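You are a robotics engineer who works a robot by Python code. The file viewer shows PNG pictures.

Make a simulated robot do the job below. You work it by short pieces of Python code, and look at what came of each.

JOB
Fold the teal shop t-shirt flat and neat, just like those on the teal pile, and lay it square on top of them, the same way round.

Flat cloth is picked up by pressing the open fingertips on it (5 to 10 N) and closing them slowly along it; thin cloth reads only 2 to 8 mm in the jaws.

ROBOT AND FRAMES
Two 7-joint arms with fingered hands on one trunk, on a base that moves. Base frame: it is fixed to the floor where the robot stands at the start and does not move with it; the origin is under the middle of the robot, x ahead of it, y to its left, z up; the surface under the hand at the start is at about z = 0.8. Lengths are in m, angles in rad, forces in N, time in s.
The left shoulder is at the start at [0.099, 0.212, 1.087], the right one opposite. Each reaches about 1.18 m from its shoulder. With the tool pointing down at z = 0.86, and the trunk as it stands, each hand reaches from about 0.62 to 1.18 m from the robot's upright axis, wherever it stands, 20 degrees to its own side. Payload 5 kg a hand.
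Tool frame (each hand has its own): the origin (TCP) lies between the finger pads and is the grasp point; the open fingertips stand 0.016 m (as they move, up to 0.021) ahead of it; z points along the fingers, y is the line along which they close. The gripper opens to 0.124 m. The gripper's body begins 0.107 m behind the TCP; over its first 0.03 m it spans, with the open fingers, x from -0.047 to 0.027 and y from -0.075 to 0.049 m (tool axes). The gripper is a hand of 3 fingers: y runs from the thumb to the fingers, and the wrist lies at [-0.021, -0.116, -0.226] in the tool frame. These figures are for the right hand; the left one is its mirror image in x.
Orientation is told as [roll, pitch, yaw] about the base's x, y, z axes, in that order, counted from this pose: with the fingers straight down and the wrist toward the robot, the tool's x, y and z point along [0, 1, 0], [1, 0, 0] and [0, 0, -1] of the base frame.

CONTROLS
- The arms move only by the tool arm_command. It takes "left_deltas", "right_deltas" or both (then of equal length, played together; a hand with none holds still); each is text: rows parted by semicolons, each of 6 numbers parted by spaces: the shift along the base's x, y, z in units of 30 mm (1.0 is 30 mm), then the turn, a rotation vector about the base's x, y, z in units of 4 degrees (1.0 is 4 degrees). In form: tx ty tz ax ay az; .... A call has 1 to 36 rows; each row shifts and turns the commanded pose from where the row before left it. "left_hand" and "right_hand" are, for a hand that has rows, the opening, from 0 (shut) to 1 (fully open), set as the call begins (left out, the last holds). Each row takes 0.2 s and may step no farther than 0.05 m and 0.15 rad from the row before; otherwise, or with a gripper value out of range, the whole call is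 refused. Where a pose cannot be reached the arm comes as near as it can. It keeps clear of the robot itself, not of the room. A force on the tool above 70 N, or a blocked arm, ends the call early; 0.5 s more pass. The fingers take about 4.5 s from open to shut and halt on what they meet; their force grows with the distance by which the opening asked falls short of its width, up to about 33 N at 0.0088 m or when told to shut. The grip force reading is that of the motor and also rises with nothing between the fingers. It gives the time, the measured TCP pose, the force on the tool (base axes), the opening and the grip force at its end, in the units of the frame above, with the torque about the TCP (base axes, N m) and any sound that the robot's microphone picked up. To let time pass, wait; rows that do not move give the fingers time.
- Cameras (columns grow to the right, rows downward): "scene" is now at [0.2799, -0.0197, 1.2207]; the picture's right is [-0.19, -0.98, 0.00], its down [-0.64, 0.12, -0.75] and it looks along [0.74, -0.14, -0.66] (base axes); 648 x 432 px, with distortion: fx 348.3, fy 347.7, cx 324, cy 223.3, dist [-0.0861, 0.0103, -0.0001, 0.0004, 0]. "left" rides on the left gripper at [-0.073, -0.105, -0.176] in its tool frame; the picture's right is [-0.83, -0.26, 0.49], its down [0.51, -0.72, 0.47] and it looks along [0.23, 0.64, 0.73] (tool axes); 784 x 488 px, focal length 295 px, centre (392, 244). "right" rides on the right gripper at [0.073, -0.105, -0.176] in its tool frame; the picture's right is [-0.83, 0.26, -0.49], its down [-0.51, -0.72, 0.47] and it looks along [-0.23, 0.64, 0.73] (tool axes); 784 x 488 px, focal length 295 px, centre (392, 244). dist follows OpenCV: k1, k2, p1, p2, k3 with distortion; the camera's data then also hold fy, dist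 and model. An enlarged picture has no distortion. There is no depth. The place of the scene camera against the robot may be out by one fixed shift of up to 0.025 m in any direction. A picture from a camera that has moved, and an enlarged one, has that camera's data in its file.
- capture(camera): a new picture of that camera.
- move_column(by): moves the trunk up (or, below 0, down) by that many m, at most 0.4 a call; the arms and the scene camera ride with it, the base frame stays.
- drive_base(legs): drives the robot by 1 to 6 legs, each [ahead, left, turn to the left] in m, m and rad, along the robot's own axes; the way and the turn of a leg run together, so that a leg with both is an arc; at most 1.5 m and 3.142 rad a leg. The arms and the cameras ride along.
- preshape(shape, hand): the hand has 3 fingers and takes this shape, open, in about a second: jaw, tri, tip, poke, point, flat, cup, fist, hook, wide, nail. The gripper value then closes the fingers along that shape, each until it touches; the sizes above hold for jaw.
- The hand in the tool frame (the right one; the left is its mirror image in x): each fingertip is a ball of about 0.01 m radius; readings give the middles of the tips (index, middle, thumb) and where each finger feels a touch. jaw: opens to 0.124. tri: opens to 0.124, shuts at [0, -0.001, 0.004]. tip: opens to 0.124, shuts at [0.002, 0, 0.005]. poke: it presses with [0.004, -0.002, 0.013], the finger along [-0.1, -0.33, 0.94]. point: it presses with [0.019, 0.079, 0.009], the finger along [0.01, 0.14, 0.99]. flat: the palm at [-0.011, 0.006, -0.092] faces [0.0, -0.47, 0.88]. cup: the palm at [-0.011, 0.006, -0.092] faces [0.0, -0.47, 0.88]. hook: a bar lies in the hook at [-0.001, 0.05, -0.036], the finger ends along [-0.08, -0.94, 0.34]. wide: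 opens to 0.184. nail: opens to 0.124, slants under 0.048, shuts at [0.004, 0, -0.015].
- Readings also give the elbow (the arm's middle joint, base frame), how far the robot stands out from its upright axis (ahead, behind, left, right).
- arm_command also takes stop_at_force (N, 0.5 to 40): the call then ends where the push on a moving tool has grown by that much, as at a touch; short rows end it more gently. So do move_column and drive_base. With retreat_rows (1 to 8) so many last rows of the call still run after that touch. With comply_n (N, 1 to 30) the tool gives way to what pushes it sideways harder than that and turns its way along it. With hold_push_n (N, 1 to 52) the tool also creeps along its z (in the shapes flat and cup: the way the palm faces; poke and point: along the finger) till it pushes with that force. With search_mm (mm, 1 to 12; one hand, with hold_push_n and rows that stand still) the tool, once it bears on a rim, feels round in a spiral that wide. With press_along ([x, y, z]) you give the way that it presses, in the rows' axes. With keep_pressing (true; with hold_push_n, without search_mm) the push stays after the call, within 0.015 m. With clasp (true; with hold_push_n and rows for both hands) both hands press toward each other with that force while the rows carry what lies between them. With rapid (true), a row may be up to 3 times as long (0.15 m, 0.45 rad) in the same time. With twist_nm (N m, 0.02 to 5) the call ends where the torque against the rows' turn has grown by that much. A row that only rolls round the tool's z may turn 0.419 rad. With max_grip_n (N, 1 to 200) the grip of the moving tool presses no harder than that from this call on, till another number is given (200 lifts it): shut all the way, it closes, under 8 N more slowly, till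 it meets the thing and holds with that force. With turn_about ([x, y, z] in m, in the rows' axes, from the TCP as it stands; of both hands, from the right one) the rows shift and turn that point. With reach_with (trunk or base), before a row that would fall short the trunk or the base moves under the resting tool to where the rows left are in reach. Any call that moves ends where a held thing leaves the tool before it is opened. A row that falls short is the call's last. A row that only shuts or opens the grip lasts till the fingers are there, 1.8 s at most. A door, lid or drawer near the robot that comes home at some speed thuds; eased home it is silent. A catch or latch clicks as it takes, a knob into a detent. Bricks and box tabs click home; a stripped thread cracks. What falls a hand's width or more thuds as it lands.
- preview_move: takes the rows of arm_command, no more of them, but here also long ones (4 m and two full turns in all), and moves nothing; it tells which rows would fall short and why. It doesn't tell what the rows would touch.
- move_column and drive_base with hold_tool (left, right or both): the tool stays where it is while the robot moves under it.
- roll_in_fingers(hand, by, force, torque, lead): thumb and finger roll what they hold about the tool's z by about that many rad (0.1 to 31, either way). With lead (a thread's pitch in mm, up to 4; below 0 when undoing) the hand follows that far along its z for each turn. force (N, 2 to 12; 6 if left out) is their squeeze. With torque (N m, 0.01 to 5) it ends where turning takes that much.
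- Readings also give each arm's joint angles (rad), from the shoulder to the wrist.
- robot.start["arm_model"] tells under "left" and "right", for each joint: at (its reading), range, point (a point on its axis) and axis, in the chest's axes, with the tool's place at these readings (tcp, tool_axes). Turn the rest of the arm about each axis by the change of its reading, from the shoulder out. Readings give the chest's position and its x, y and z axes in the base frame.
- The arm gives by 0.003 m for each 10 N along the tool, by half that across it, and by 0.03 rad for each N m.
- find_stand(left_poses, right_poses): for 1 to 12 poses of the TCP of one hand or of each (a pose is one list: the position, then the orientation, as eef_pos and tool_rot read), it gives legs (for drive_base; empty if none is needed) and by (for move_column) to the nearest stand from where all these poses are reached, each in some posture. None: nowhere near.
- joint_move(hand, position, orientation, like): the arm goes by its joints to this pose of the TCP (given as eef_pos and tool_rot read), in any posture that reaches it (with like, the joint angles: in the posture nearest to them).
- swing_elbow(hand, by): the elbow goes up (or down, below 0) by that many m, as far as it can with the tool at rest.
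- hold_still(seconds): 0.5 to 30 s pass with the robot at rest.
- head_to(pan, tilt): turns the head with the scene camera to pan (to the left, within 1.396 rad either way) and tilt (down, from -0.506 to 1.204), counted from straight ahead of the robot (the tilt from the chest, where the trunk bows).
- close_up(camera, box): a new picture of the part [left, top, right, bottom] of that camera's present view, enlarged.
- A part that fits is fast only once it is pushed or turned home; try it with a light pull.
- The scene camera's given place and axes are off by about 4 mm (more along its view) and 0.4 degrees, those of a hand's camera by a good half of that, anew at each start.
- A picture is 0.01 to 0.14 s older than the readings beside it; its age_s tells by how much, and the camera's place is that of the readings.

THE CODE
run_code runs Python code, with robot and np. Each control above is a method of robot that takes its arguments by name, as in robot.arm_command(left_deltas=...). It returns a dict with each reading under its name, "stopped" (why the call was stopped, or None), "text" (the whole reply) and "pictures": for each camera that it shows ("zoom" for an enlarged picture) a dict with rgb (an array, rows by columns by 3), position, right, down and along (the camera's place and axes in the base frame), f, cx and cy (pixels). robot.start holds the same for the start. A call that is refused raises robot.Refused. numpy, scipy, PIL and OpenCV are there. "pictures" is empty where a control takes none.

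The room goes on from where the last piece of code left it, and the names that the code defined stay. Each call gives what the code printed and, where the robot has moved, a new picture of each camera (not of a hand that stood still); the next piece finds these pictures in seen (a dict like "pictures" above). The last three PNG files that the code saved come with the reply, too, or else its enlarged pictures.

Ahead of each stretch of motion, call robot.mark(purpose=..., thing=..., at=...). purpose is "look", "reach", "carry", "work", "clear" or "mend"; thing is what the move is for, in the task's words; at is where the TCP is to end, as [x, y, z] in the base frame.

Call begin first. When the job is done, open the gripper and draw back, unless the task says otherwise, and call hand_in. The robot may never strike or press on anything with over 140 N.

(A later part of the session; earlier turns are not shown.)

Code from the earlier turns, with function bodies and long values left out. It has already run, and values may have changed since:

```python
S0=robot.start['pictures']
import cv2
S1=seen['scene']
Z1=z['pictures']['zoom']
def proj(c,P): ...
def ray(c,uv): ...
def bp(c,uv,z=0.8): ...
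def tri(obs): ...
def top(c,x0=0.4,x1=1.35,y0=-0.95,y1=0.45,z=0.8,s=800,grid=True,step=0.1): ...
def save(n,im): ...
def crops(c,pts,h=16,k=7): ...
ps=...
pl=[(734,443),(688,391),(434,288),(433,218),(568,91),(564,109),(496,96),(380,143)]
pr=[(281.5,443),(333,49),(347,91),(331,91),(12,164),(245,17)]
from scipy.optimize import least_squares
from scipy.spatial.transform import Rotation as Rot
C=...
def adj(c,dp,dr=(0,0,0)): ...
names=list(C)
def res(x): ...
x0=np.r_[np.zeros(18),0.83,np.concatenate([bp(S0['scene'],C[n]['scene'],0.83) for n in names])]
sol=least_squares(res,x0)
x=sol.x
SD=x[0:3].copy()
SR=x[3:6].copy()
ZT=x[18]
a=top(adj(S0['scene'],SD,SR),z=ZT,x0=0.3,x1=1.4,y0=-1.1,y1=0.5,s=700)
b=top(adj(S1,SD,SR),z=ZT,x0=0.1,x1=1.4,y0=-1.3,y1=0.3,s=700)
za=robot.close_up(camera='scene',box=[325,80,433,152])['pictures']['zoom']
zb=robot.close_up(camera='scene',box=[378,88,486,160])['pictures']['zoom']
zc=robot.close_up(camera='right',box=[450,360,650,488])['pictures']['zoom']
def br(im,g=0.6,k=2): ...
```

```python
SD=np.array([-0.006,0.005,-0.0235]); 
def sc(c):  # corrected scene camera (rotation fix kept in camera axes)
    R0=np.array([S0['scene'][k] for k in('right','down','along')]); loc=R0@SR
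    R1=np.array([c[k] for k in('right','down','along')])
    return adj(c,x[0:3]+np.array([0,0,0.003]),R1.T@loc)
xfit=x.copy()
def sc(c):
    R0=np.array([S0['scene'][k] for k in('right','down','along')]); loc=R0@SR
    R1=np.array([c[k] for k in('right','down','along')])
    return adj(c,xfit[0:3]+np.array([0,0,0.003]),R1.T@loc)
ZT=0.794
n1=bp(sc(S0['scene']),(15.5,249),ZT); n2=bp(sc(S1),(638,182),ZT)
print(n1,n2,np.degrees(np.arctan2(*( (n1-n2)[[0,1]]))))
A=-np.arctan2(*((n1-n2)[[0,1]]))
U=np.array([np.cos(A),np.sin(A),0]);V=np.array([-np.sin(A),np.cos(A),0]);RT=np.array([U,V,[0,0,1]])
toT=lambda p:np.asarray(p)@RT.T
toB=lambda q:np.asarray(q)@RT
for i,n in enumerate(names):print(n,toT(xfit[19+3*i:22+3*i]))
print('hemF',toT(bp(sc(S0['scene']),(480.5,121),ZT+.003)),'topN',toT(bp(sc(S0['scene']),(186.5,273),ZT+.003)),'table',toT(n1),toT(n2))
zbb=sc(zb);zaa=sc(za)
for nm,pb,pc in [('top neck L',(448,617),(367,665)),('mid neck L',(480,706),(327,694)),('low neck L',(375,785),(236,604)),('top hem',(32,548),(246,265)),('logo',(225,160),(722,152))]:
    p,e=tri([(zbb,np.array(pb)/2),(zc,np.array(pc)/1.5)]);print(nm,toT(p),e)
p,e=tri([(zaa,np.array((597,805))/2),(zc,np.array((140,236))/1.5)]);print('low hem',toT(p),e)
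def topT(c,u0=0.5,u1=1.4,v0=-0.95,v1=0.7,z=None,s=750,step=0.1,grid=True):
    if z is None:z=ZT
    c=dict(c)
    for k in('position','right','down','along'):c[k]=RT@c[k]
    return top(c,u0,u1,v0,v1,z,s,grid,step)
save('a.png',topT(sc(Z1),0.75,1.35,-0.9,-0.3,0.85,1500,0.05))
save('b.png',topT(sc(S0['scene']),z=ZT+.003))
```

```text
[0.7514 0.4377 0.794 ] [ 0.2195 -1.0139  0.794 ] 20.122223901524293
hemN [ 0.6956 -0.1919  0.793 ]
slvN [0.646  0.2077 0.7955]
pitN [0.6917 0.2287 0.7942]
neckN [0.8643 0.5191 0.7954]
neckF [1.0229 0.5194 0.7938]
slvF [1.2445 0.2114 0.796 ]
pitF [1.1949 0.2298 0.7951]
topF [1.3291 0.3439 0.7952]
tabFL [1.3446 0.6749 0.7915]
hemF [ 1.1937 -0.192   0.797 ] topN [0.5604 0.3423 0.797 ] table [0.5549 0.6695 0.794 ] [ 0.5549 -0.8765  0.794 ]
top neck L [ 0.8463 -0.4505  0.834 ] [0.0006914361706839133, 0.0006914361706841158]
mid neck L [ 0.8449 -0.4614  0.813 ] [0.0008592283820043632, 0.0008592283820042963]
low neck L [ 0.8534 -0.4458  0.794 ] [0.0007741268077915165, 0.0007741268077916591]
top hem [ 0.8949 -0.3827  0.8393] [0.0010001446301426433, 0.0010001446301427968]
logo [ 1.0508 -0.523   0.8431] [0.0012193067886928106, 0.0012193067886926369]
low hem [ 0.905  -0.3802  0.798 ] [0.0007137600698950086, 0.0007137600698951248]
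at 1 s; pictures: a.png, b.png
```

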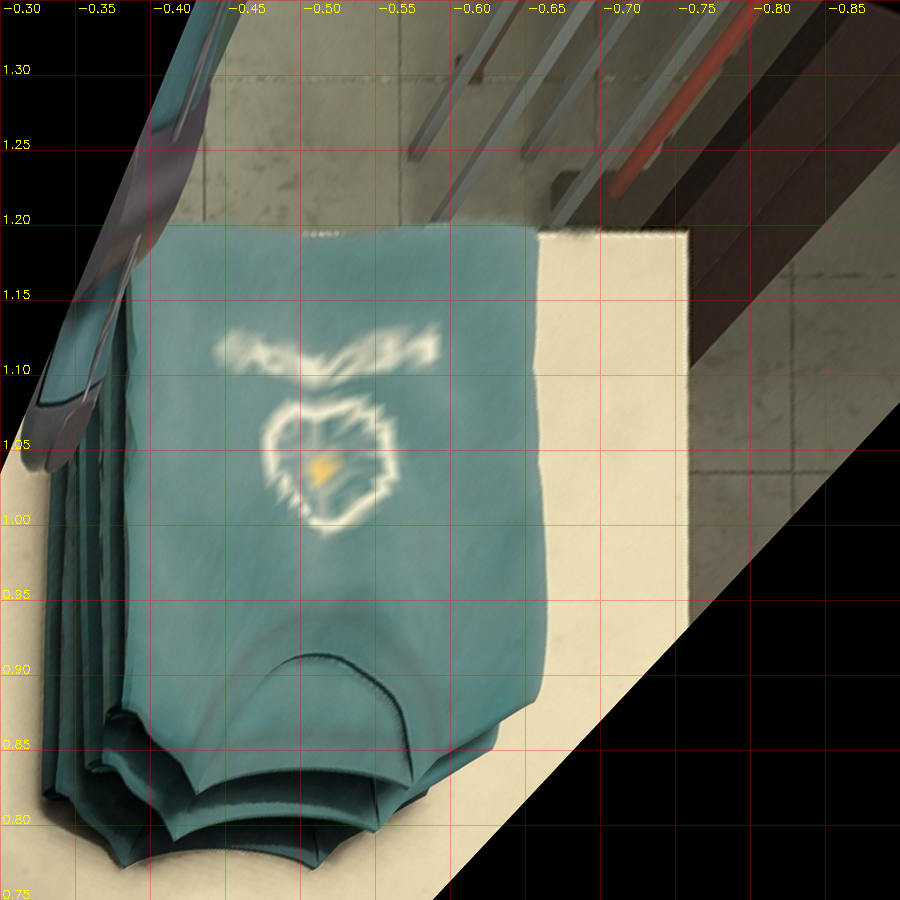

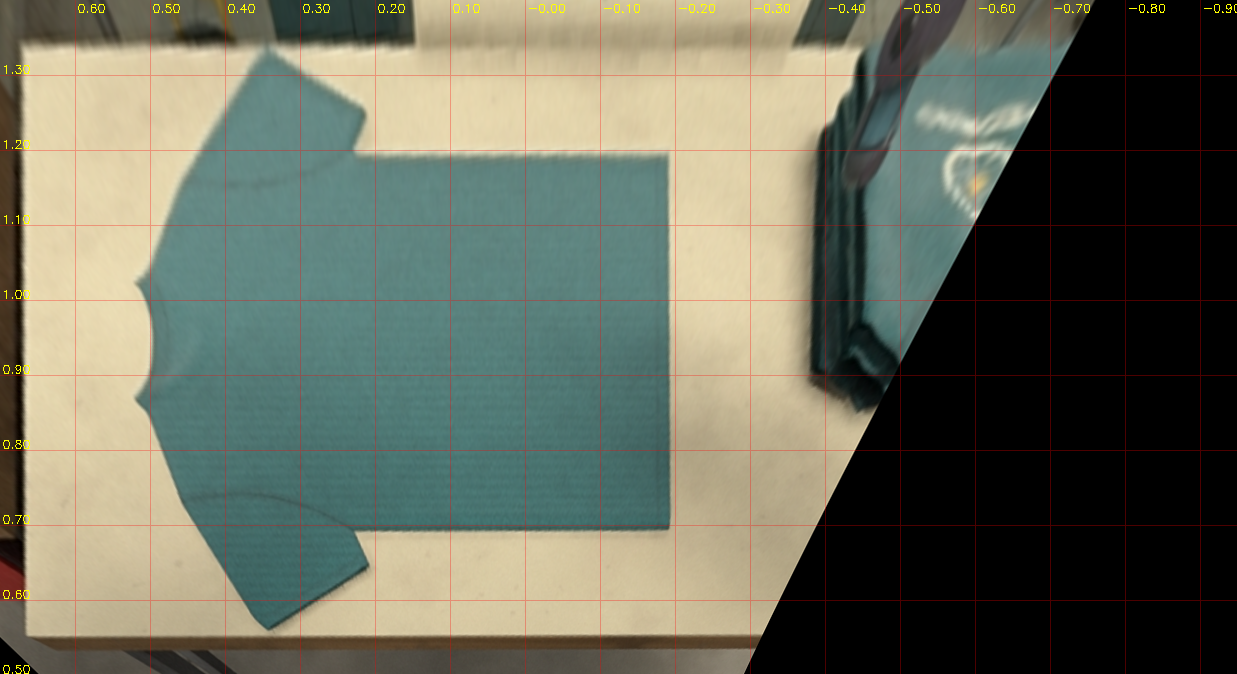

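```python
R0=np.array([[0,1,0],[1,0,0],[0,0,-1.]]).T
last=r0=robot.start
def rot_of(rpy): return Rot.from_euler('xyz',rpy).as_matrix()@R0
def rpy_of(R): return Rot.from_matrix(R@R0.T).as_euler('xyz')
def Rt(yaw=0,pitch=0,roll=0):
    # orientation in table axes (degrees): yaw, then pitch and roll about the yawed axes
    return Rot.from_euler('ZYX',[A+np.radians(yaw),np.radians(pitch),np.radians(roll)]).as_matrix()@R0
def pose(h,r=None):
    r=r or last
    return np.array(r[h+'_eef_pos'],float),rot_of(r[h+'_tool_rot'])
def rows(start,poses):
    p,R=start;out=[]
    for q,Q in poses:
        d=(np.asarray(q)-p)/0.03;w=Rot.from_matrix(Q@R.T).as_rotvec()/np.radians(4)
        out.append(' '.join('%.4f'%a for a in np.r_[d,w]));p,R=np.asarray(q),Q
    return '; '.join(out)
def slerp(Ra,Rb,t): return Rot.from_rotvec(Rot.from_matrix(Rb@Ra.T).as_rotvec()*t).as_matrix()@Ra
def bez(P,t):
    P=[np.asarray(p,float) for p in P]
    while len(P)>1:P=[a*(1-t)+b*t for a,b in zip(P[:-1],P[1:])]
    return P[0]
def ease(t): return 0.5*t+0.5*(3*t*t-2*t**3)
def path(start,ctrl,Rend,n,rfrac=1.0):
    return [(bez([start[0]]+list(ctrl),ease(i/n)),slerp(start[1],Rend,min(1,ease(i/n)/rfrac))) for i in range(1,n+1)]
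AM=robot.start['arm_model']
def fk(h,q):
    m=AM[h];R=np.eye(3);t=np.zeros(3);pts=[]
    for i in range(7):
        p=np.array(m['point'][i]);pts.append(R@p+t)
        Ri=Rot.from_rotvec(np.array(m['axis'][i])*(q[i]-m['at'][i])).as_matrix()
        t=R@(p-Ri@p)+t;R=R@Ri
    return R@np.array(m['tcp'])+t,R@np.array(m['tool_axes']).T,pts
for h in('left','right'):
    p,R,pts=fk(h,AM[h]['at']);print(np.linalg.norm(pts[3]-pts[1]),np.linalg.norm(pts[5]-pts[3]),np.linalg.norm(p-pts[5]),R.T@(pts[5]-p))
def virt(q,Q,stand):
    # pose as it would be seen from the present stand if the robot stood at stand=(u,v,heading deg in table axes)
    bx,by,bh=last['robot x, y, heading']
    Rz=Rot.from_euler('z',bh-(A+np.radians(stand[2]))).as_matrix()
    return Rz@(np.asarray(q)-toB([stand[0],stand[1],0]))+np.array([bx,by,0]),Rz@Q
def prev(L=None,Rr=None,stand=None):
    kw={}
    for h,P in(('left',L),('right',Rr)):
        if P is None:continue
        if stand is not None:P=[virt(q,Q,stand) for q,Q in P]
        kw[h+'_deltas']=rows(pose(h),P)
    return robot.preview_move(**kw)['text']
T=lambda u,v,z:toB([u,v,z])
for st in [None,(0.08,0.05,0),(0.12,0.05,0)]:
  for pe in (25,40):
    L=[(T(.605,.335,.90),Rt()),(T(.605,.335,.81),Rt()),(T(.70,.335,.94),Rt(0,pe*.25)),(T(.80,.335,1.0),Rt(0,pe*.5)),(T(.9,.335,.94),Rt(0,pe*.75)),(T(.98,.335,.825),Rt(0,pe))]
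    Rr=[(T(.73,-.165,.90),Rt()),(T(.73,-.165,.81),Rt()),(T(.76,-.165,.85),Rt(0,pe*.25)),(T(.80,-.165,.87),Rt(0,pe*.5)),(T(.84,-.165,.85),Rt(0,pe*.75)),(T(.87,-.165,.825),Rt(0,pe))]
    print(st,pe,prev(L,Rr,st))
```

```text
0.47973829323913675 0.443065017802128 0.25439349441367404 [ 0.0214 -0.1158 -0.2255]
0.47973419723842914 0.4430326624527813 0.2544044024776301 [-0.0213 -0.1158 -0.2255]
None 25 left hand would fall short: row 6 (row 6: the arm is stretched; short by 0.046 m and 0.035 rad; no clear posture reaches the last pose from here; it does with the base 0.1 m ahead and 0.0 to the left and the trunk moved by -0.15; it does with the tool turned by [-0.175, -0.489, 0.0] rad about the base axes; with reach_with the robot looks for a place from which the rows are in reach)
left fingertips at the last pose, as now bent (base frame): [[1.091, -0.053, 0.791], [1.099, -0.029, 0.79], [0.973, 0.0, 0.854]]
right fingertips at the last pose, as now bent (base frame): [[0.822, -0.467, 0.791], [0.814, -0.491, 0.79], [0.698, -0.431, 0.854]]
None 40 left hand would fall short: row 6 (row 6: the arm is stretched; short by 0.12 m and 0.157 rad; no clear posture reaches the last pose from here; it does with the base 0.2 m ahead and 0.0 to the left; with reach_with the robot looks for a place from which the rows are in reach)
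left fingertips at the last pose, as now bent (base frame): [[1.081, -0.049, 0.776], [1.089, -0.025, 0.775], [0.982, -0.003, 0.87]]
right fingertips at the last pose, as now bent (base frame): [[0.812, -0.464, 0.776], [0.803, -0.487, 0.775], [0.707, -0.435, 0.87]]
(0.08, 0.05, 0) 25 left hand would fall short: row 1, 2, 3 (row 1: joint 4 at its end (1 is at the shoulder); short by 0.041 m and 0.0 rad; another posture of the arm reaches the last pose; with reach_with the robot looks for a place from which the rows are in reach)
left fingertips at the last pose, as now bent (base frame): [[0.96, 0.279, 0.791], [0.96, 0.304, 0.79], [0.831, 0.287, 0.854]]
right fingertips at the last pose, as now bent (base frame): [[0.852, -0.203, 0.791], [0.852, -0.228, 0.79], [0.723, -0.213, 0.854]]
(0.08, 0.05, 0) 40 left hand would fall short: row 1, 2 (row 1: joint 4 at its end (1 is at the shoulder); short by 0.041 m and 0.0 rad; another posture of the arm reaches the last pose; with reach_with the robot looks for a place from which the rows are in reach)
left fingertips at the last pose, as now bent (base frame): [[0.949, 0.279, 0.776], [0.949, 0.304, 0.775], [0.841, 0.288, 0.87]]
right fingertips at the last pose, as now bent (base frame): [[0.841, -0.203, 0.776], [0.841, -0.228, 0.775], [0.733, -0.213, 0.87]]
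(0.12, 0.05, 0) 25 left hand would fall short: row 1, 2, 3 (row 1: joint 4 at its end (1 is at the shoulder); short by 0.086 m and 0.0 rad; another posture of the arm reaches the last pose; with reach_with the robot looks for a place from which the rows are in reach)
left fingertips at the last pose, as now bent (base frame): [[0.92, 0.279, 0.791], [0.92, 0.304, 0.79], [0.791, 0.287, 0.854]]
right fingertips at the last pose, as now bent (base frame): [[0.812, -0.203, 0.791], [0.812, -0.228, 0.79], [0.683, -0.213, 0.854]]
(0.12, 0.05, 0) 40 left hand would fall short: row 1, 2, 3 (row 1: joint 4 at its end (1 is at the shoulder); short by 0.086 m and 0.0 rad; another posture of the arm reaches the last pose; with reach_with the robot looks for a place from which the rows are in reach)
left fingertips at the last pose, as now bent (base frame): [[0.909, 0.279, 0.776], [0.909, 0.304, 0.775], [0.801, 0.287, 0.87]]
right fingertips at the last pose, as now bent (base frame): [[0.801, -0.203, 0.776], [0.801, -0.228, 0.775], [0.693, -0.213, 0.87]]
at 1 s; pictures: scene
```

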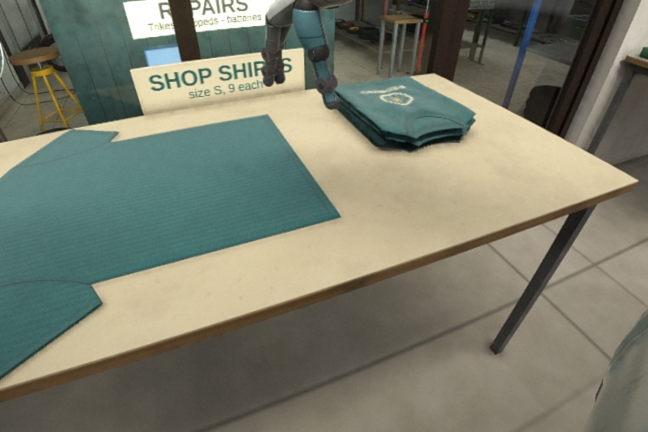

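```python
print([toT(bp(sc(S1),(600,400),z)) for z in (0,0.2,0.4,0.6)])
print('legs',toT(bp(sc(S1),(495,351),0)),toT(bp(sc(S0['scene']),(181,408),0)))
robot.close_up(camera='scene',box=[460,290,648,432])
def short(t): return [l for l in t.split('\n') if 'fingertips' not in l]
for st in [(0.12,-0.08,0),(0.14,-0.12,0),(0.16,-0.16,0),(0.14,-0.12,10),(0.16,-0.2,20)]:
  for pe in (40,):
    L=[(T(.605,.335,.90),Rt()),(T(.605,.335,.81),Rt()),(T(.70,.335,.94),Rt(0,pe*.25)),(T(.80,.335,1.0),Rt(0,pe*.5)),(T(.9,.335,.94),Rt(0,pe*.75)),(T(.98,.335,.825),Rt(0,pe))]
    Rr=[(T(.73,-.165,.90),Rt()),(T(.73,-.165,.81),Rt()),(T(.76,-.165,.85),Rt(0,pe*.25)),(T(.80,-.165,.87),Rt(0,pe*.5)),(T(.84,-.165,.85),Rt(0,pe*.75)),(T(.87,-.165,.825),Rt(0,pe))]
    print(st,pe,short(prev(L,Rr,st)))
```

```text
[array([ 0.3014, -1.0444,  0.    ]), array([ 0.2936, -0.8663,  0.2   ]), array([ 0.2859, -0.6883,  0.4   ]), array([ 0.2781, -0.5102,  0.6   ])]
legs [ 0.612  -0.8301  0.    ] [0.6007 0.618  0.    ]
(0.12, -0.08, 0) 40 ['left hand would fall short: row 1, 2 (row 1: joint 4 at its end (1 is at the shoulder); short by 0.009 m and 0.0 rad; another posture of the arm reaches the last pose; with reach_with the robot looks for a place from which the rows are in reach)']
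(0.14, -0.12, 0) 40 ['right hand would fall short: row 6 (row 6: joint 2 at its end (1 is at the shoulder); short by 0.019 m and 0.087 rad; another posture of the arm reaches the last pose; with reach_with the robot looks for a place from which the rows are in reach)']
(0.16, -0.16, 0) 40 ['right hand would fall short: row 5, 6 (row 5: joint 2 at its end (1 is at the shoulder); short by 0.015 m and 0.052 rad; another posture of the arm reaches the last pose; with reach_with the robot looks for a place from which the rows are in reach)']
(0.14, -0.12, 10) 40 ['every row is in reach']
(0.16, -0.2, 20) 40 ['right hand would fall short: row 1, 2 (row 1: joint 4 at its end (1 is at the shoulder); short by 0.038 m and 0.035 rad; another posture of the arm reaches the last pose; with reach_with the robot looks for a place from which the rows are in reach)']
at 1 s; pictures: scene, 017_zoom.png
```

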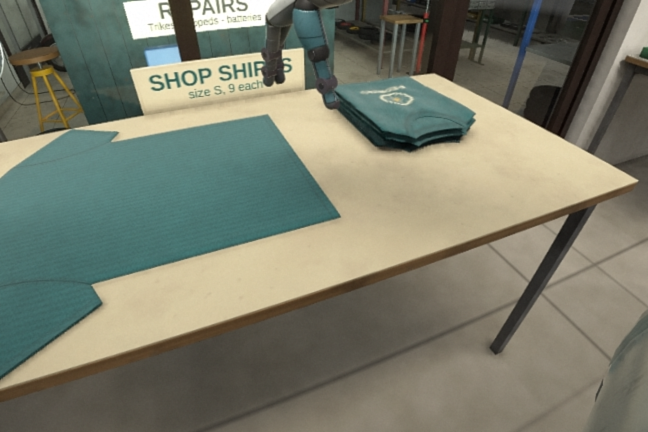

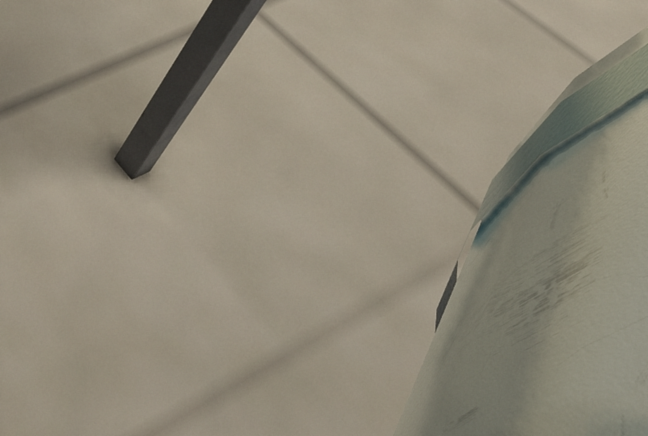

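```python
import re,time
def brief(t):
    s=short(t)
    return 'OK' if 'every row' in s[0] else ' | '.join(l[0]+':'+l.split('short: ')[1][:85] for l in s if 'short: ' in l)
pe=40
L=[(T(.605,.335,.90),Rt()),(T(.605,.335,.81),Rt()),(T(.70,.335,.94),Rt(0,pe*.25)),(T(.80,.335,1.0),Rt(0,pe*.5)),(T(.9,.335,.94),Rt(0,pe*.75)),(T(.99,.335,.825),Rt(0,pe)),(T(1.02,.335,.87),Rt(0,pe*.7))]
Rr=[(T(.73,-.165,.90),Rt()),(T(.73,-.165,.81),Rt()),(T(.76,-.165,.85),Rt(0,pe*.25)),(T(.80,-.165,.87),Rt(0,pe*.5)),(T(.84,-.165,.85),Rt(0,pe*.75)),(T(.87,-.165,.825),Rt(0,pe)),(T(.91,-.165,.87),Rt(0,pe*.7))]
t=time.time()
for hd in (5,10,15):
  for u in (0.12,0.14,0.16):
    for v in (-0.09,-0.13,-0.17):
        print((u,v,hd),brief(prev(L,Rr,(u,v,hd))))
print(time.time()-t)
```

```text
(0.12, -0.09, 5) OK
(0.12, -0.13, 5) OK
(0.12, -0.17, 5) r:row 6, 7 (row 6: joint 2 at its end (1 is at the shoulder); short by 0.014 m and 0.07
(0.14, -0.09, 5) l:row 2 (row 2: joint 4 at its end (1 is at the shoulder); short by 0.09 m and 0.0 rad;
(0.14, -0.13, 5) OK
(0.14, -0.17, 5) r:row 6 (row 6: joint 2 at its end (1 is at the shoulder); short by 0.004 m and 0.017 r
(0.16, -0.09, 5) l:row 1, 2 (row 1: joint 4 at its end (1 is at the shoulder); short by 0.045 m and 0.0 
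(0.16, -0.13, 5) OK
(0.16, -0.17, 5) OK
(0.12, -0.09, 10) OK
(0.12, -0.13, 10) OK
(0.12, -0.17, 10) OK
(0.14, -0.09, 10) OK
(0.14, -0.13, 10) OK
(0.14, -0.17, 10) OK
(0.16, -0.09, 10) l:row 1, 2 (row 1: joint 4 at its end (1 is at the shoulder); short by 0.012 m and 0.0  | r:row 1, 2, 3 (row 1: joint 4 at its end (1 is at the shoulder); short by 0.042 m and 0
(0.16, -0.13, 10) r:row 1, 2 (row 1: joint 4 at its end (1 is at the shoulder); short by 0.021 m and 0.01
(0.16, -0.17, 10) OK
(0.12, -0.09, 15) OK
(0.12, -0.13, 15) OK
(0.12, -0.17, 15) l:row 6 (row 6: the arm is stretched; short by 0.01 m and 0.017 rad; another posture of
(0.14, -0.09, 15) r:row 1, 2, 3 (row 1: joint 4 at its end (1 is at the shoulder); short by 0.031 m and 0
(0.14, -0.13, 15) r:row 1, 2 (row 1: joint 4 at its end (1 is at the shoulder); short by 0.013 m and 0.01
(0.14, -0.17, 15) OK
(0.16, -0.09, 15) r:row 1, 2, 3 (row 1: joint 4 at its end (1 is at the shoulder); short by 0.056 m and 0
(0.16, -0.13, 15) r:row 1, 2, 3 (row 1: joint 4 at its end (1 is at the shoulder); short by 0.053 m and 0
(0.16, -0.17, 15) r:row 1, 2 (row 1: joint 4 at its end (1 is at the shoulder); short by 0.03 m and 0.017
19.391379594802856
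at 1 s; pictures: scene
```

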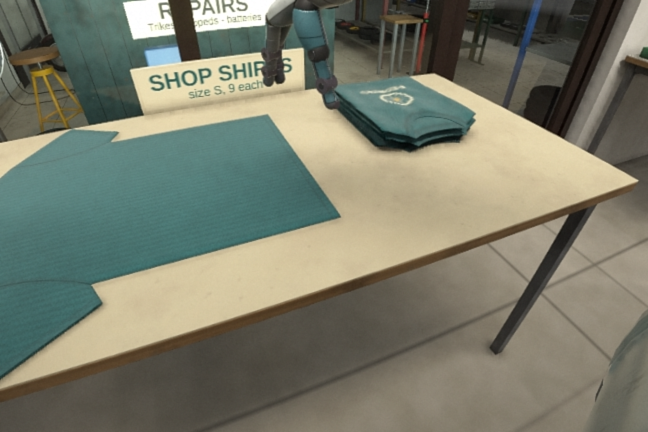

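```python
def leg_to(stand):
    bx,by,bh=last['robot x, y, heading']
    tgt=toB([stand[0],stand[1],0])[:2];th=A+np.radians(stand[2])-bh
    c,s=np.cos(bh),np.sin(bh);d=np.array([[c,s],[-s,c]])@(tgt-[bx,by])
    if abs(th)>1e-4:
        Vm=np.array([[np.sin(th),-(1-np.cos(th))],[1-np.cos(th),np.sin(th)]])/th
        d=np.linalg.solve(Vm,d)
    return [float(d[0]),float(d[1]),float(th)]
def stat(r=None):
    r=r or last
    print('t',r['time'],'stopped',r['stopped'])
    for h in('left','right'):
        p,R=pose(h,r);e=Rot.from_matrix(R@R0.T).as_euler('ZYX');e[0]-=A
        print(h,toT(p),'ypr',np.degrees(e).round(1),'F',toT(r[h+'_wrist_force']).round(1),'w',r[h+'_grip_width'],'g',r[h+'_grasp_force'],'q',r[h+'_joint angles'],'elb',toT(r[h+'_elbow']).round(2))
    b=r['robot x, y, heading'];print('base',toT([b[0],b[1],0])[:2],np.degrees(b[2]-A).round(1),'chest',toT(r['chest position']))
    for l in r['text'].split('\n'):
        if any(k in l for k in('sound','touch','short','stop','heard')):print('  >',l)
robot.mark(purpose='reach',thing='near sleeve and hem corner of the teal t-shirt',at=list(T(.605,.335,.81)))
last=robot.drive_base(legs=[leg_to((0.13,-0.13,9))])
last=robot.head_to(pan=0.25,tilt=0.72)
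stat()
```

```text
t 5.2 stopped None
left [0.9224 0.157  1.091 ] ypr [9.2 0.3 0.2] F [0.  0.2 0.1] w 0.1236 g 0.1 q [2.194, 0.695, -1.058, 1.723, 1.096, -1.7, 0.869] elb [0.53 0.44 1.1 ]
right [ 0.8621 -0.4271  1.0112] ypr [ 9.   0.2 -0. ] F [ 0.  -0.1  0. ] w 0.1236 g 0.1 q [0.398, 1.963, 0.346, 2.07, 1.531, -0.956, 0.747] elb [ 0.41 -0.74  1.27]
base [ 0.1299 -0.1298] 9.0 chest [ 0.2131 -0.1153  1.0989]
at 5 s; pictures: scene, right, left
```

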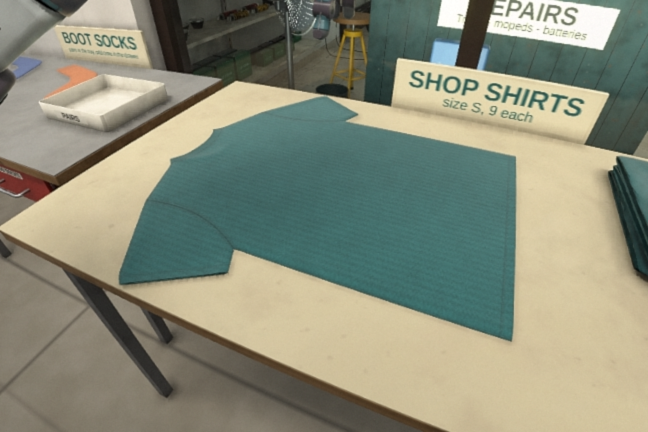

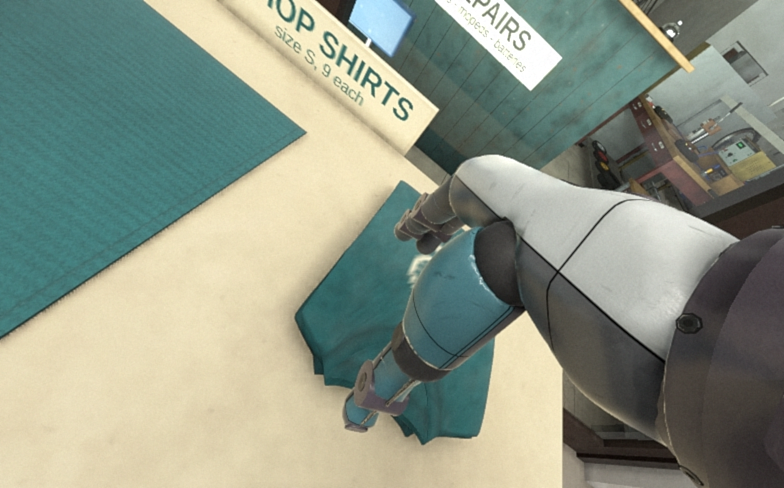

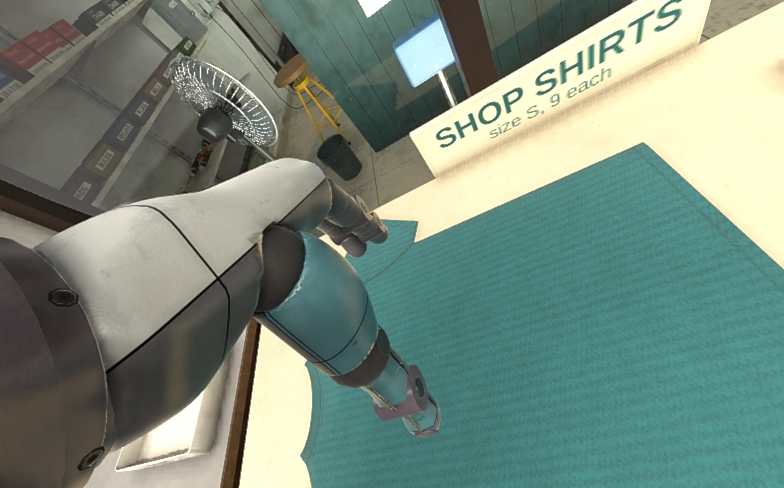

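```python
S2=dict(seen);hd2=last['robot x, y, heading'][2]
_R0=np.array([S0['scene'][k] for k in('right','down','along')]);SLOC=_R0@SR;SSH=xfit[0:3]+np.array([0,0,0.003])
def sc(c,hd=None):
    if hd is None:hd=last['robot x, y, heading'][2]
    R1=np.array([c[k] for k in('right','down','along')])
    return adj(c,Rot.from_euler('z',hd).as_matrix()@SSH,R1.T@SLOC)
save('a.png',topT(sc(S2['scene']),z=ZT+.003))
save('b.png',np.vstack([topT(S2['right'],0.7,1.4,-0.8,0.5,z=ZT+.003),topT(S2['left'],0.7,1.4,-0.8,0.5,z=ZT+.003)]))
save('c.png',np.vstack([crops(S2['scene'],[(512,341),(516,156),(228,274),(233,249),(119,283),(170,159),(213,129),(358,114),(346,121),(326,97),(222,81)]),crops(S2['right'],[(306,132),(402,181),(294,318),(479,437),(422,444)]),crops(S2['left'],[(643,142),(417,221),(415,241),(304,362),(301,455)])]))
```

```text
at 5 s; pictures: a.png, b.png, c.png
```

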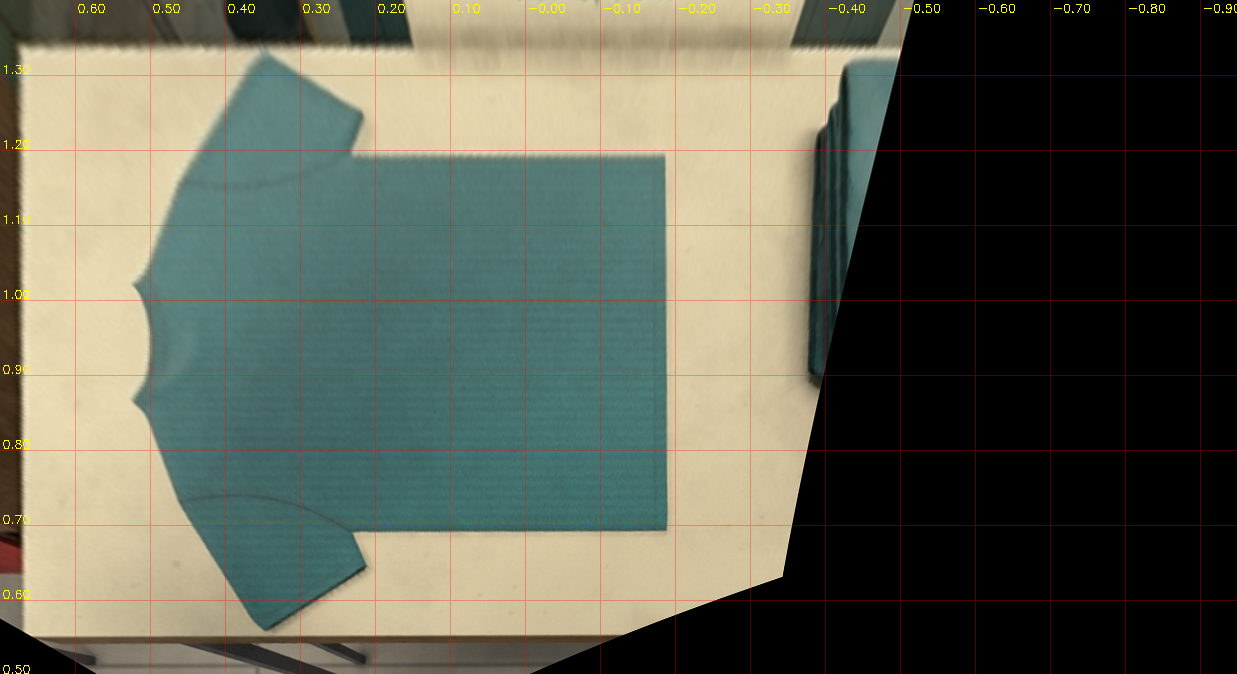

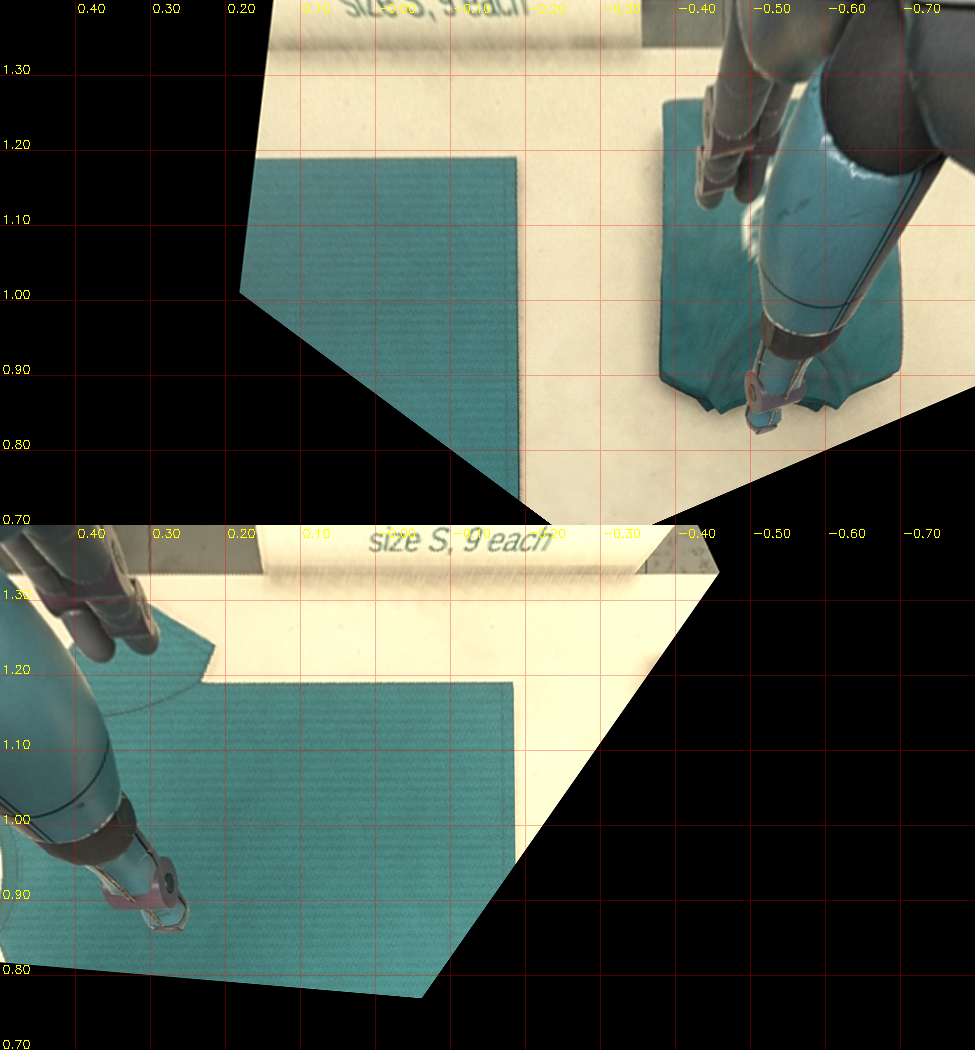

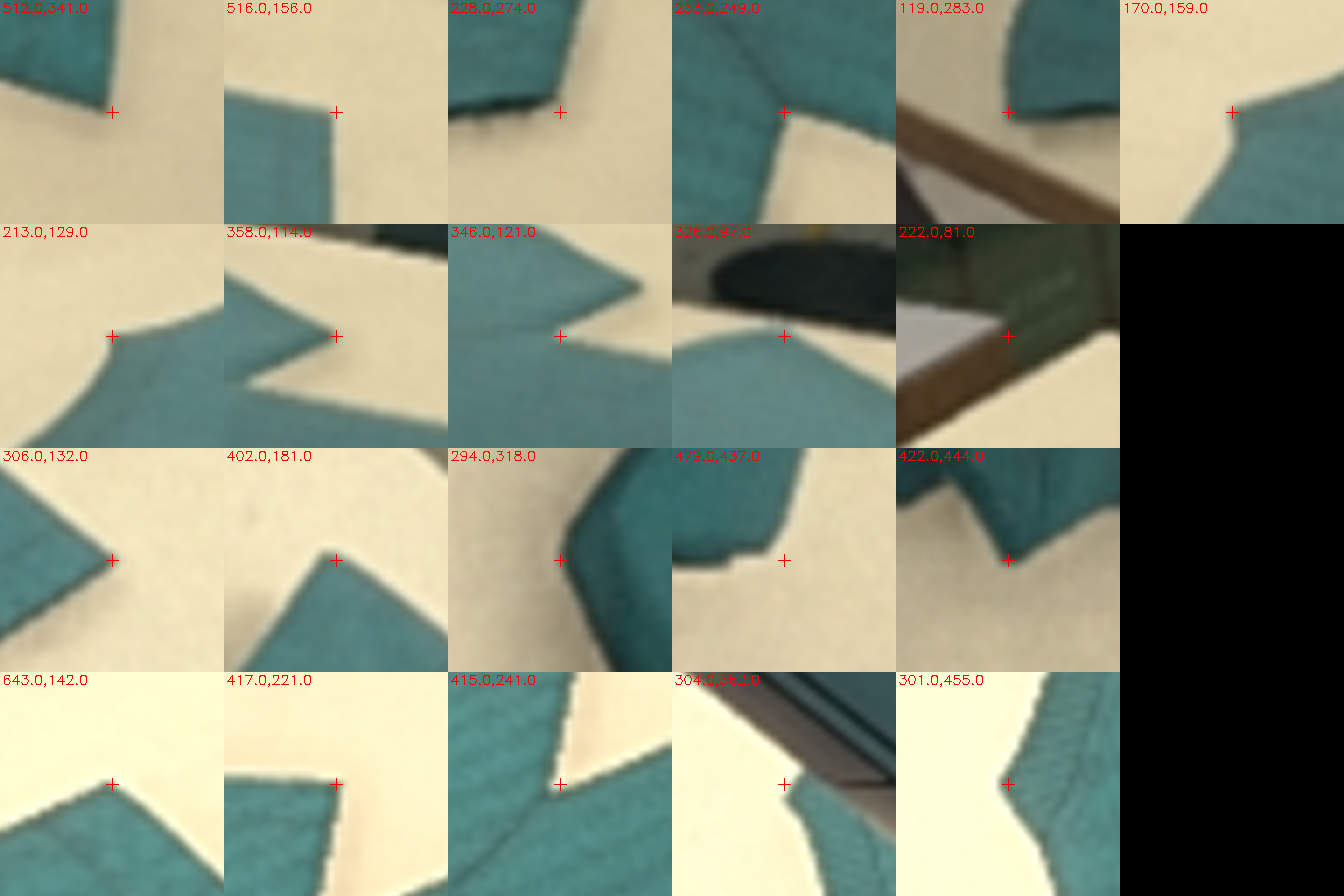

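```python
def go(L=None,Rr=None,check=True,**kw):
    global last
    a={}
    if L is not None:a['left_deltas']=rows(pose('left'),L)
    if Rr is not None:a['right_deltas']=rows(pose('right'),Rr)
    if check:
        t=robot.preview_move(**a)['text']
        if 'every row' not in t: print(short(t));raise RuntimeError('not in reach')
    last=robot.arm_command(**a,**kw);stat();return last
OP=0.046/0.124
L=path(pose('left'),[T(.68,.31,1.0),T(.603,.340,.93),T(.603,.340,.835)],Rt(),17)
Rr=path(pose('right'),[T(.78,-.25,.99),T(.733,-.163,.92),T(.733,-.163,.835)],Rt(),17)
robot.mark(purpose='reach',thing='near sleeve and hem corner of the teal t-shirt',at=list(T(.603,.340,.81)))
go(L,Rr,left_hand=OP,right_hand=OP)
print(last['left_fingertips'],last['right_fingertips'])
```

```text
t 9.2 stopped None
left [0.6022 0.3402 0.8353] ypr [-0.2  0.1  0.1] F [-0.2  0.   0.4] w 0.0451 g 0.0 q [1.655, 1.719, -1.14, 2.417, 1.124, -0.916, 0.724] elb [0.1  0.56 1.12]
right [ 0.7331 -0.1628  0.8347] ypr [ 0.1 -0.1 -0.1] F [0.1 0.1 0.2] w 0.0449 g 0.1 q [-0.363, 2.391, 0.859, 2.447, 0.946, -1.248, 1.969] elb [ 0.63 -0.57  1.27]
base [ 0.1299 -0.1298] 9.0 chest [ 0.2129 -0.1153  1.0991]
[[-0.0083, 0.0322, 0.0052], [0.0162, 0.0325, 0.0031], [0.0007, -0.034, 0.004]] [[0.0079, 0.0316, 0.0047], [-0.0149, 0.0335, 0.0051], [0.0003, -0.0341, 0.0046]]
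at 9 s; pictures: scene, right, left
```

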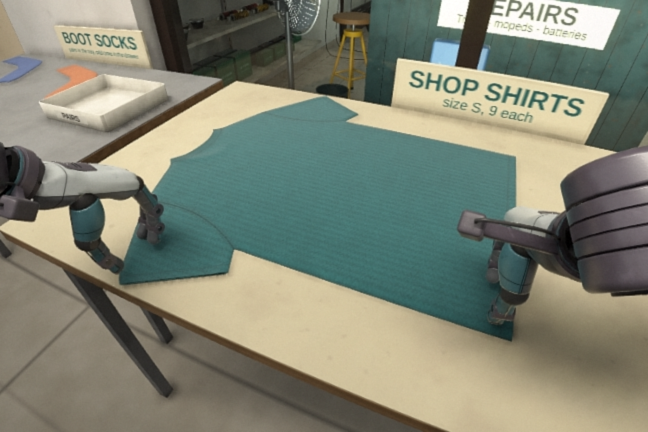

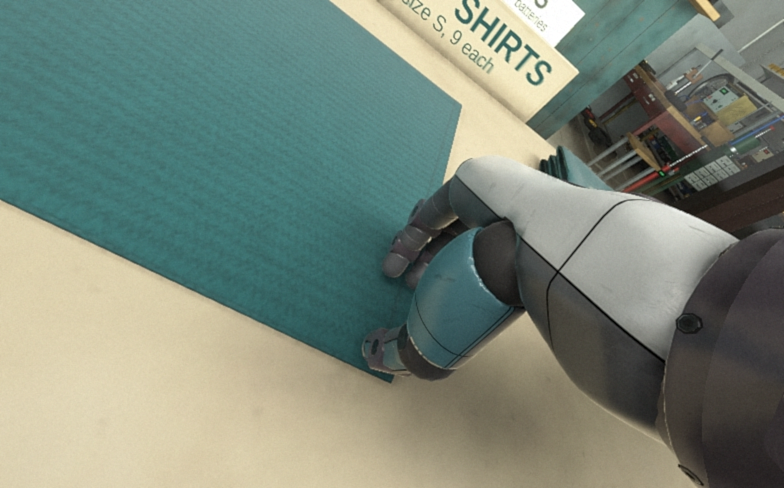

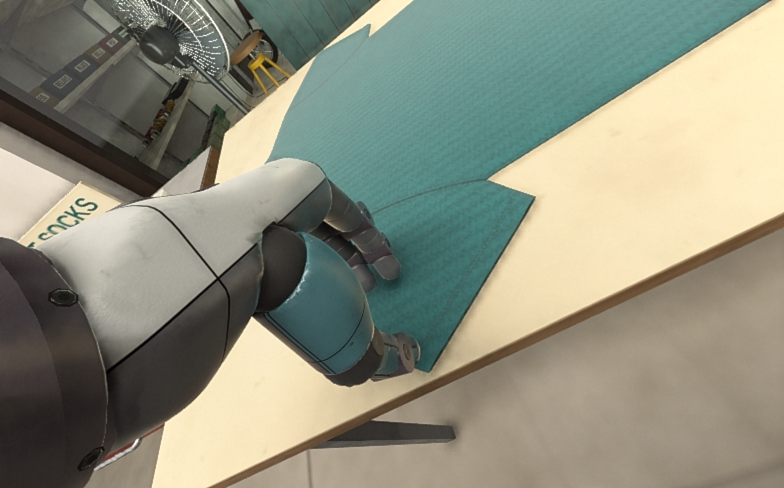

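```python
def tips(h,r=None):
    r=r or last;p,R=pose(h,r);return toT(p+np.array(r[h+'_fingertips'])@R.T)
print(tips('left'),tips('right'))
for z in (0.794,0.797,0.800):
    print(z,'L tip',toT(bp(seen['left'],(430,373),z)),'L cuff',toT(bp(seen['left'],(535.5,196.5),z)),'R corner',toT(bp(seen['right'],(392,383),z)),'R far',toT(bp(seen['right'],(461.5,104),z)))
save('a.png',np.hstack([topT(seen['left'],0.5,0.8,0.17,0.47,ZT+.003,2000,0.05),topT(seen['right'],0.6,0.9,-0.28,0.02,ZT+.003,2000,0.05)]))
```

```text
[[0.6344 0.3318 0.83  ]
 [0.6348 0.3563 0.8322]
 [0.5682 0.3411 0.8314]] [[ 0.7647 -0.1549  0.83  ]
 [ 0.7666 -0.1777  0.8296]
 [ 0.699  -0.1626  0.8301]]
0.794 L tip [0.5614 0.3431 0.794 ] L cuff [0.6502 0.2059 0.794 ] R corner [ 0.6965 -0.1976  0.794 ] R far [ 1.2055 -0.1929  0.794 ]
0.797 L tip [0.5605 0.342  0.797 ] L cuff [0.6481 0.2068 0.797 ] R corner [ 0.6956 -0.1961  0.797 ] R far [ 1.1975 -0.1915  0.797 ]
0.8 L tip [0.5596 0.341  0.8   ] L cuff [0.646  0.2076 0.8   ] R corner [ 0.6946 -0.1946  0.8   ] R far [ 1.1894 -0.1901  0.8   ]
at 9 s; pictures: a.png
```

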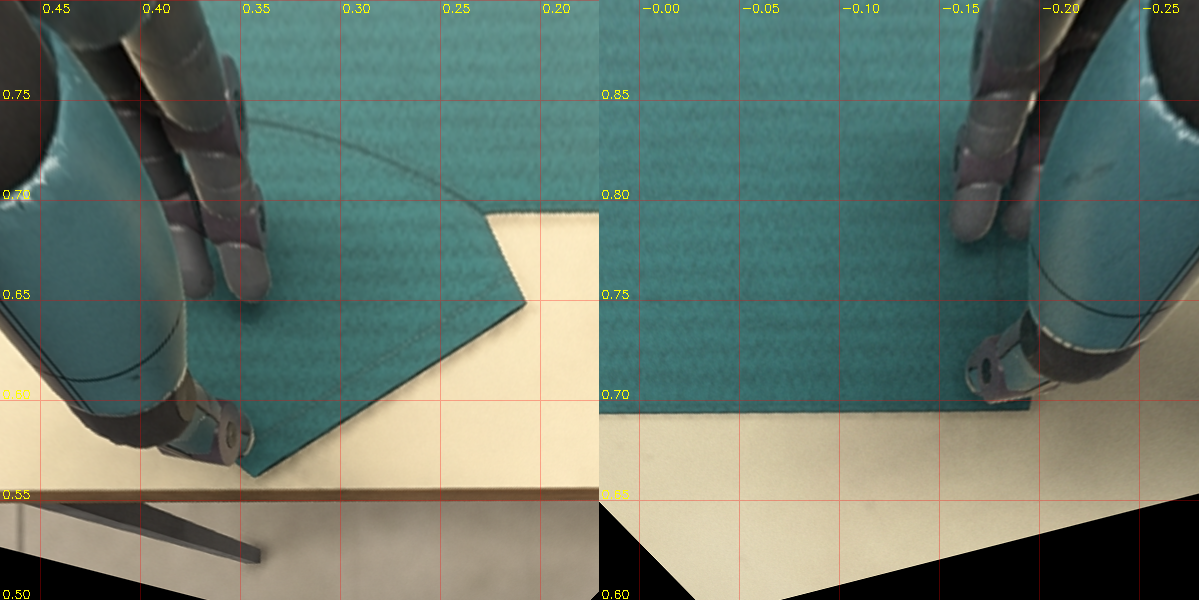

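```python
def hold(h,n,d=(0,0,0),m=None):
    p,R=pose(h);m=m or n
    return [(p+toB(d)*min(1,(i+1)/m),R) for i in range(n)]
go(hold('left',8,(0.004,-0.002,-0.012),2),hold('right',8,(0.003,-0.003,-0.012),2),hold_push_n=6)
print(last['text'])
```

```text
t 11.0 stopped None
left [0.6064 0.3382 0.8149] ypr [-0.2 -0.1  0.1] F [0.  0.2 6.6] w 0.0454 g 0.0 q [1.623, 1.698, -1.164, 2.409, 1.058, -0.892, 0.759] elb [0.11 0.57 1.11]
right [ 0.7362 -0.1658  0.8155] ypr [ 0.  -0.1 -0.1] F [ 0.8 -0.   6.6] w 0.0475 g 0.0 q [-0.398, 2.395, 0.838, 2.438, 0.894, -1.239, 1.988] elb [ 0.63 -0.57  1.26]
base [ 0.1299 -0.1298] 9.0 chest [ 0.2124 -0.1159  1.0994]
time: 11.0
left_eef_pos: [0.6857, 0.1089, 0.8149]
left_tool_rot: [0.002, -0.002, -0.354]
left_wrist_force: [0.1, 0.2, 6.6]
left_mean force: [0.28, 0.1, 3.47]
left_wrist_torque: [0.02, -0.01, 0.02]
left_grip_width: 0.0454
left_grasp_force: 0.0
left_shape: jaw
left_fingertips: [[-0.0084, 0.0329, 0.0048], [0.0155, 0.0332, 0.0049], [0.0007, -0.034, 0.004]]
left_joint angles: [1.623, 1.698, -1.164, 2.409, 1.058, -0.892, 0.759]
left_elbow: [0.2951, 0.4961, 1.114]
right_eef_pos: [0.6342, -0.4089, 0.8155]
right_tool_rot: [-0.002, -0.001, -0.351]
right_wrist_force: [0.7, -0.3, 6.6]
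right_mean force: [0.31, -0.07, 4.04]
right_wrist_torque: [0.0, 0.1, 0.0]
right_grip_width: 0.0475
right_grasp_force: 0.0
right_shape: jaw
right_fingertips: [[0.0082, 0.033, 0.0036], [-0.0145, 0.0328, 0.004], [-0.0002, -0.034, 0.0029]]
right_joint angles: [-0.398, 2.395, 0.838, 2.438, 0.894, -1.239, 1.988]
right_elbow: [0.3979, -0.7559, 1.2571]
left joints allow a turn about the tool's z of: [3.84, -2.094]
right joints allow a turn about the tool's z of: [1.222, -1.047]
trunk travel left (down, up): [-0.276, 0.288]
robot x, y, heading: [0.0773, -0.1666, -0.194]
stands out: [0.67, 0.3, 0.77, 0.61]
chest position: [0.1596, -0.1819, 1.0994]
chest axes: [[0.7929, -0.157, -0.5887], [0.1944, 0.9809, 0.0002], [0.5775, -0.1146, 0.8083]]
head pan, tilt: [0.248, 0.721]
at 11 s; pictures: scene, right, left
```

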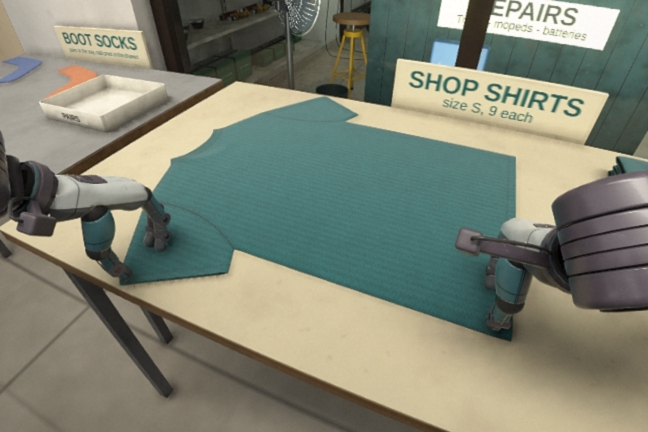

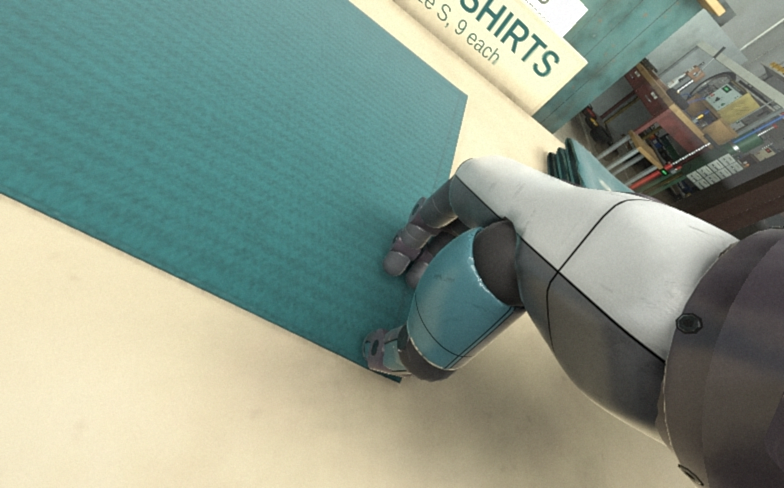

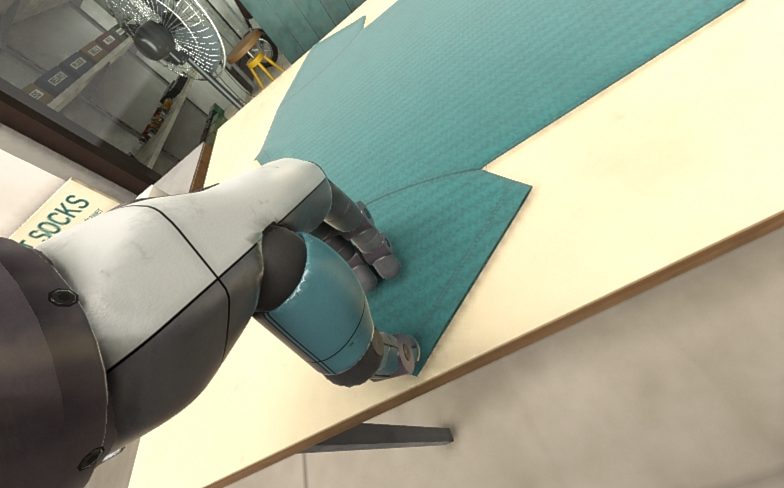

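```python
robot.mark(purpose='work',thing='pinch the near side of the teal t-shirt',at=list(T(.626,.338,.815)))
go(hold('left',12,(0.019,0,0),8),hold('right',12,(0.019,0,0),8),hold_push_n=6,left_hand=0,right_hand=0)
print(tips('left'),tips('right'))
zl=robot.close_up(camera='left',box=[300,220,500,400])['pictures']['zoom'];zr=robot.close_up(camera='right',box=[290,220,490,400])['pictures']['zoom']
```

```text
t 13.9 stopped None
left [0.6257 0.3386 0.8151] ypr [-0.2  0.   0.2] F [0.1 0.4 5.6] w 0.0 g 33.2 q [1.623, 1.648, -1.145, 2.374, 1.063, -0.923, 0.75] elb [0.13 0.57 1.1 ]
right [ 0.7542 -0.1655  0.8159] ypr [ 0.  -0.1 -0. ] F [-1.2  0.5  5.1] w 0.0 g 33.2 q [-0.396, 2.393, 0.833, 2.396, 0.904, -1.211, 1.955] elb [ 0.63 -0.57  1.26]
base [ 0.1299 -0.1297] 9.0 chest [ 0.2124 -0.1156  1.0993]
[[0.6251 0.3306 0.8103]
 [0.6295 0.3495 0.8101]
 [0.6145 0.3397 0.811 ]] [[ 0.7583 -0.1559  0.8111]
 [ 0.7584 -0.1803  0.8119]
 [ 0.7422 -0.1658  0.8121]]
at 14 s; pictures: scene, right, left, 063_zoom.png, 064_zoom.png
```

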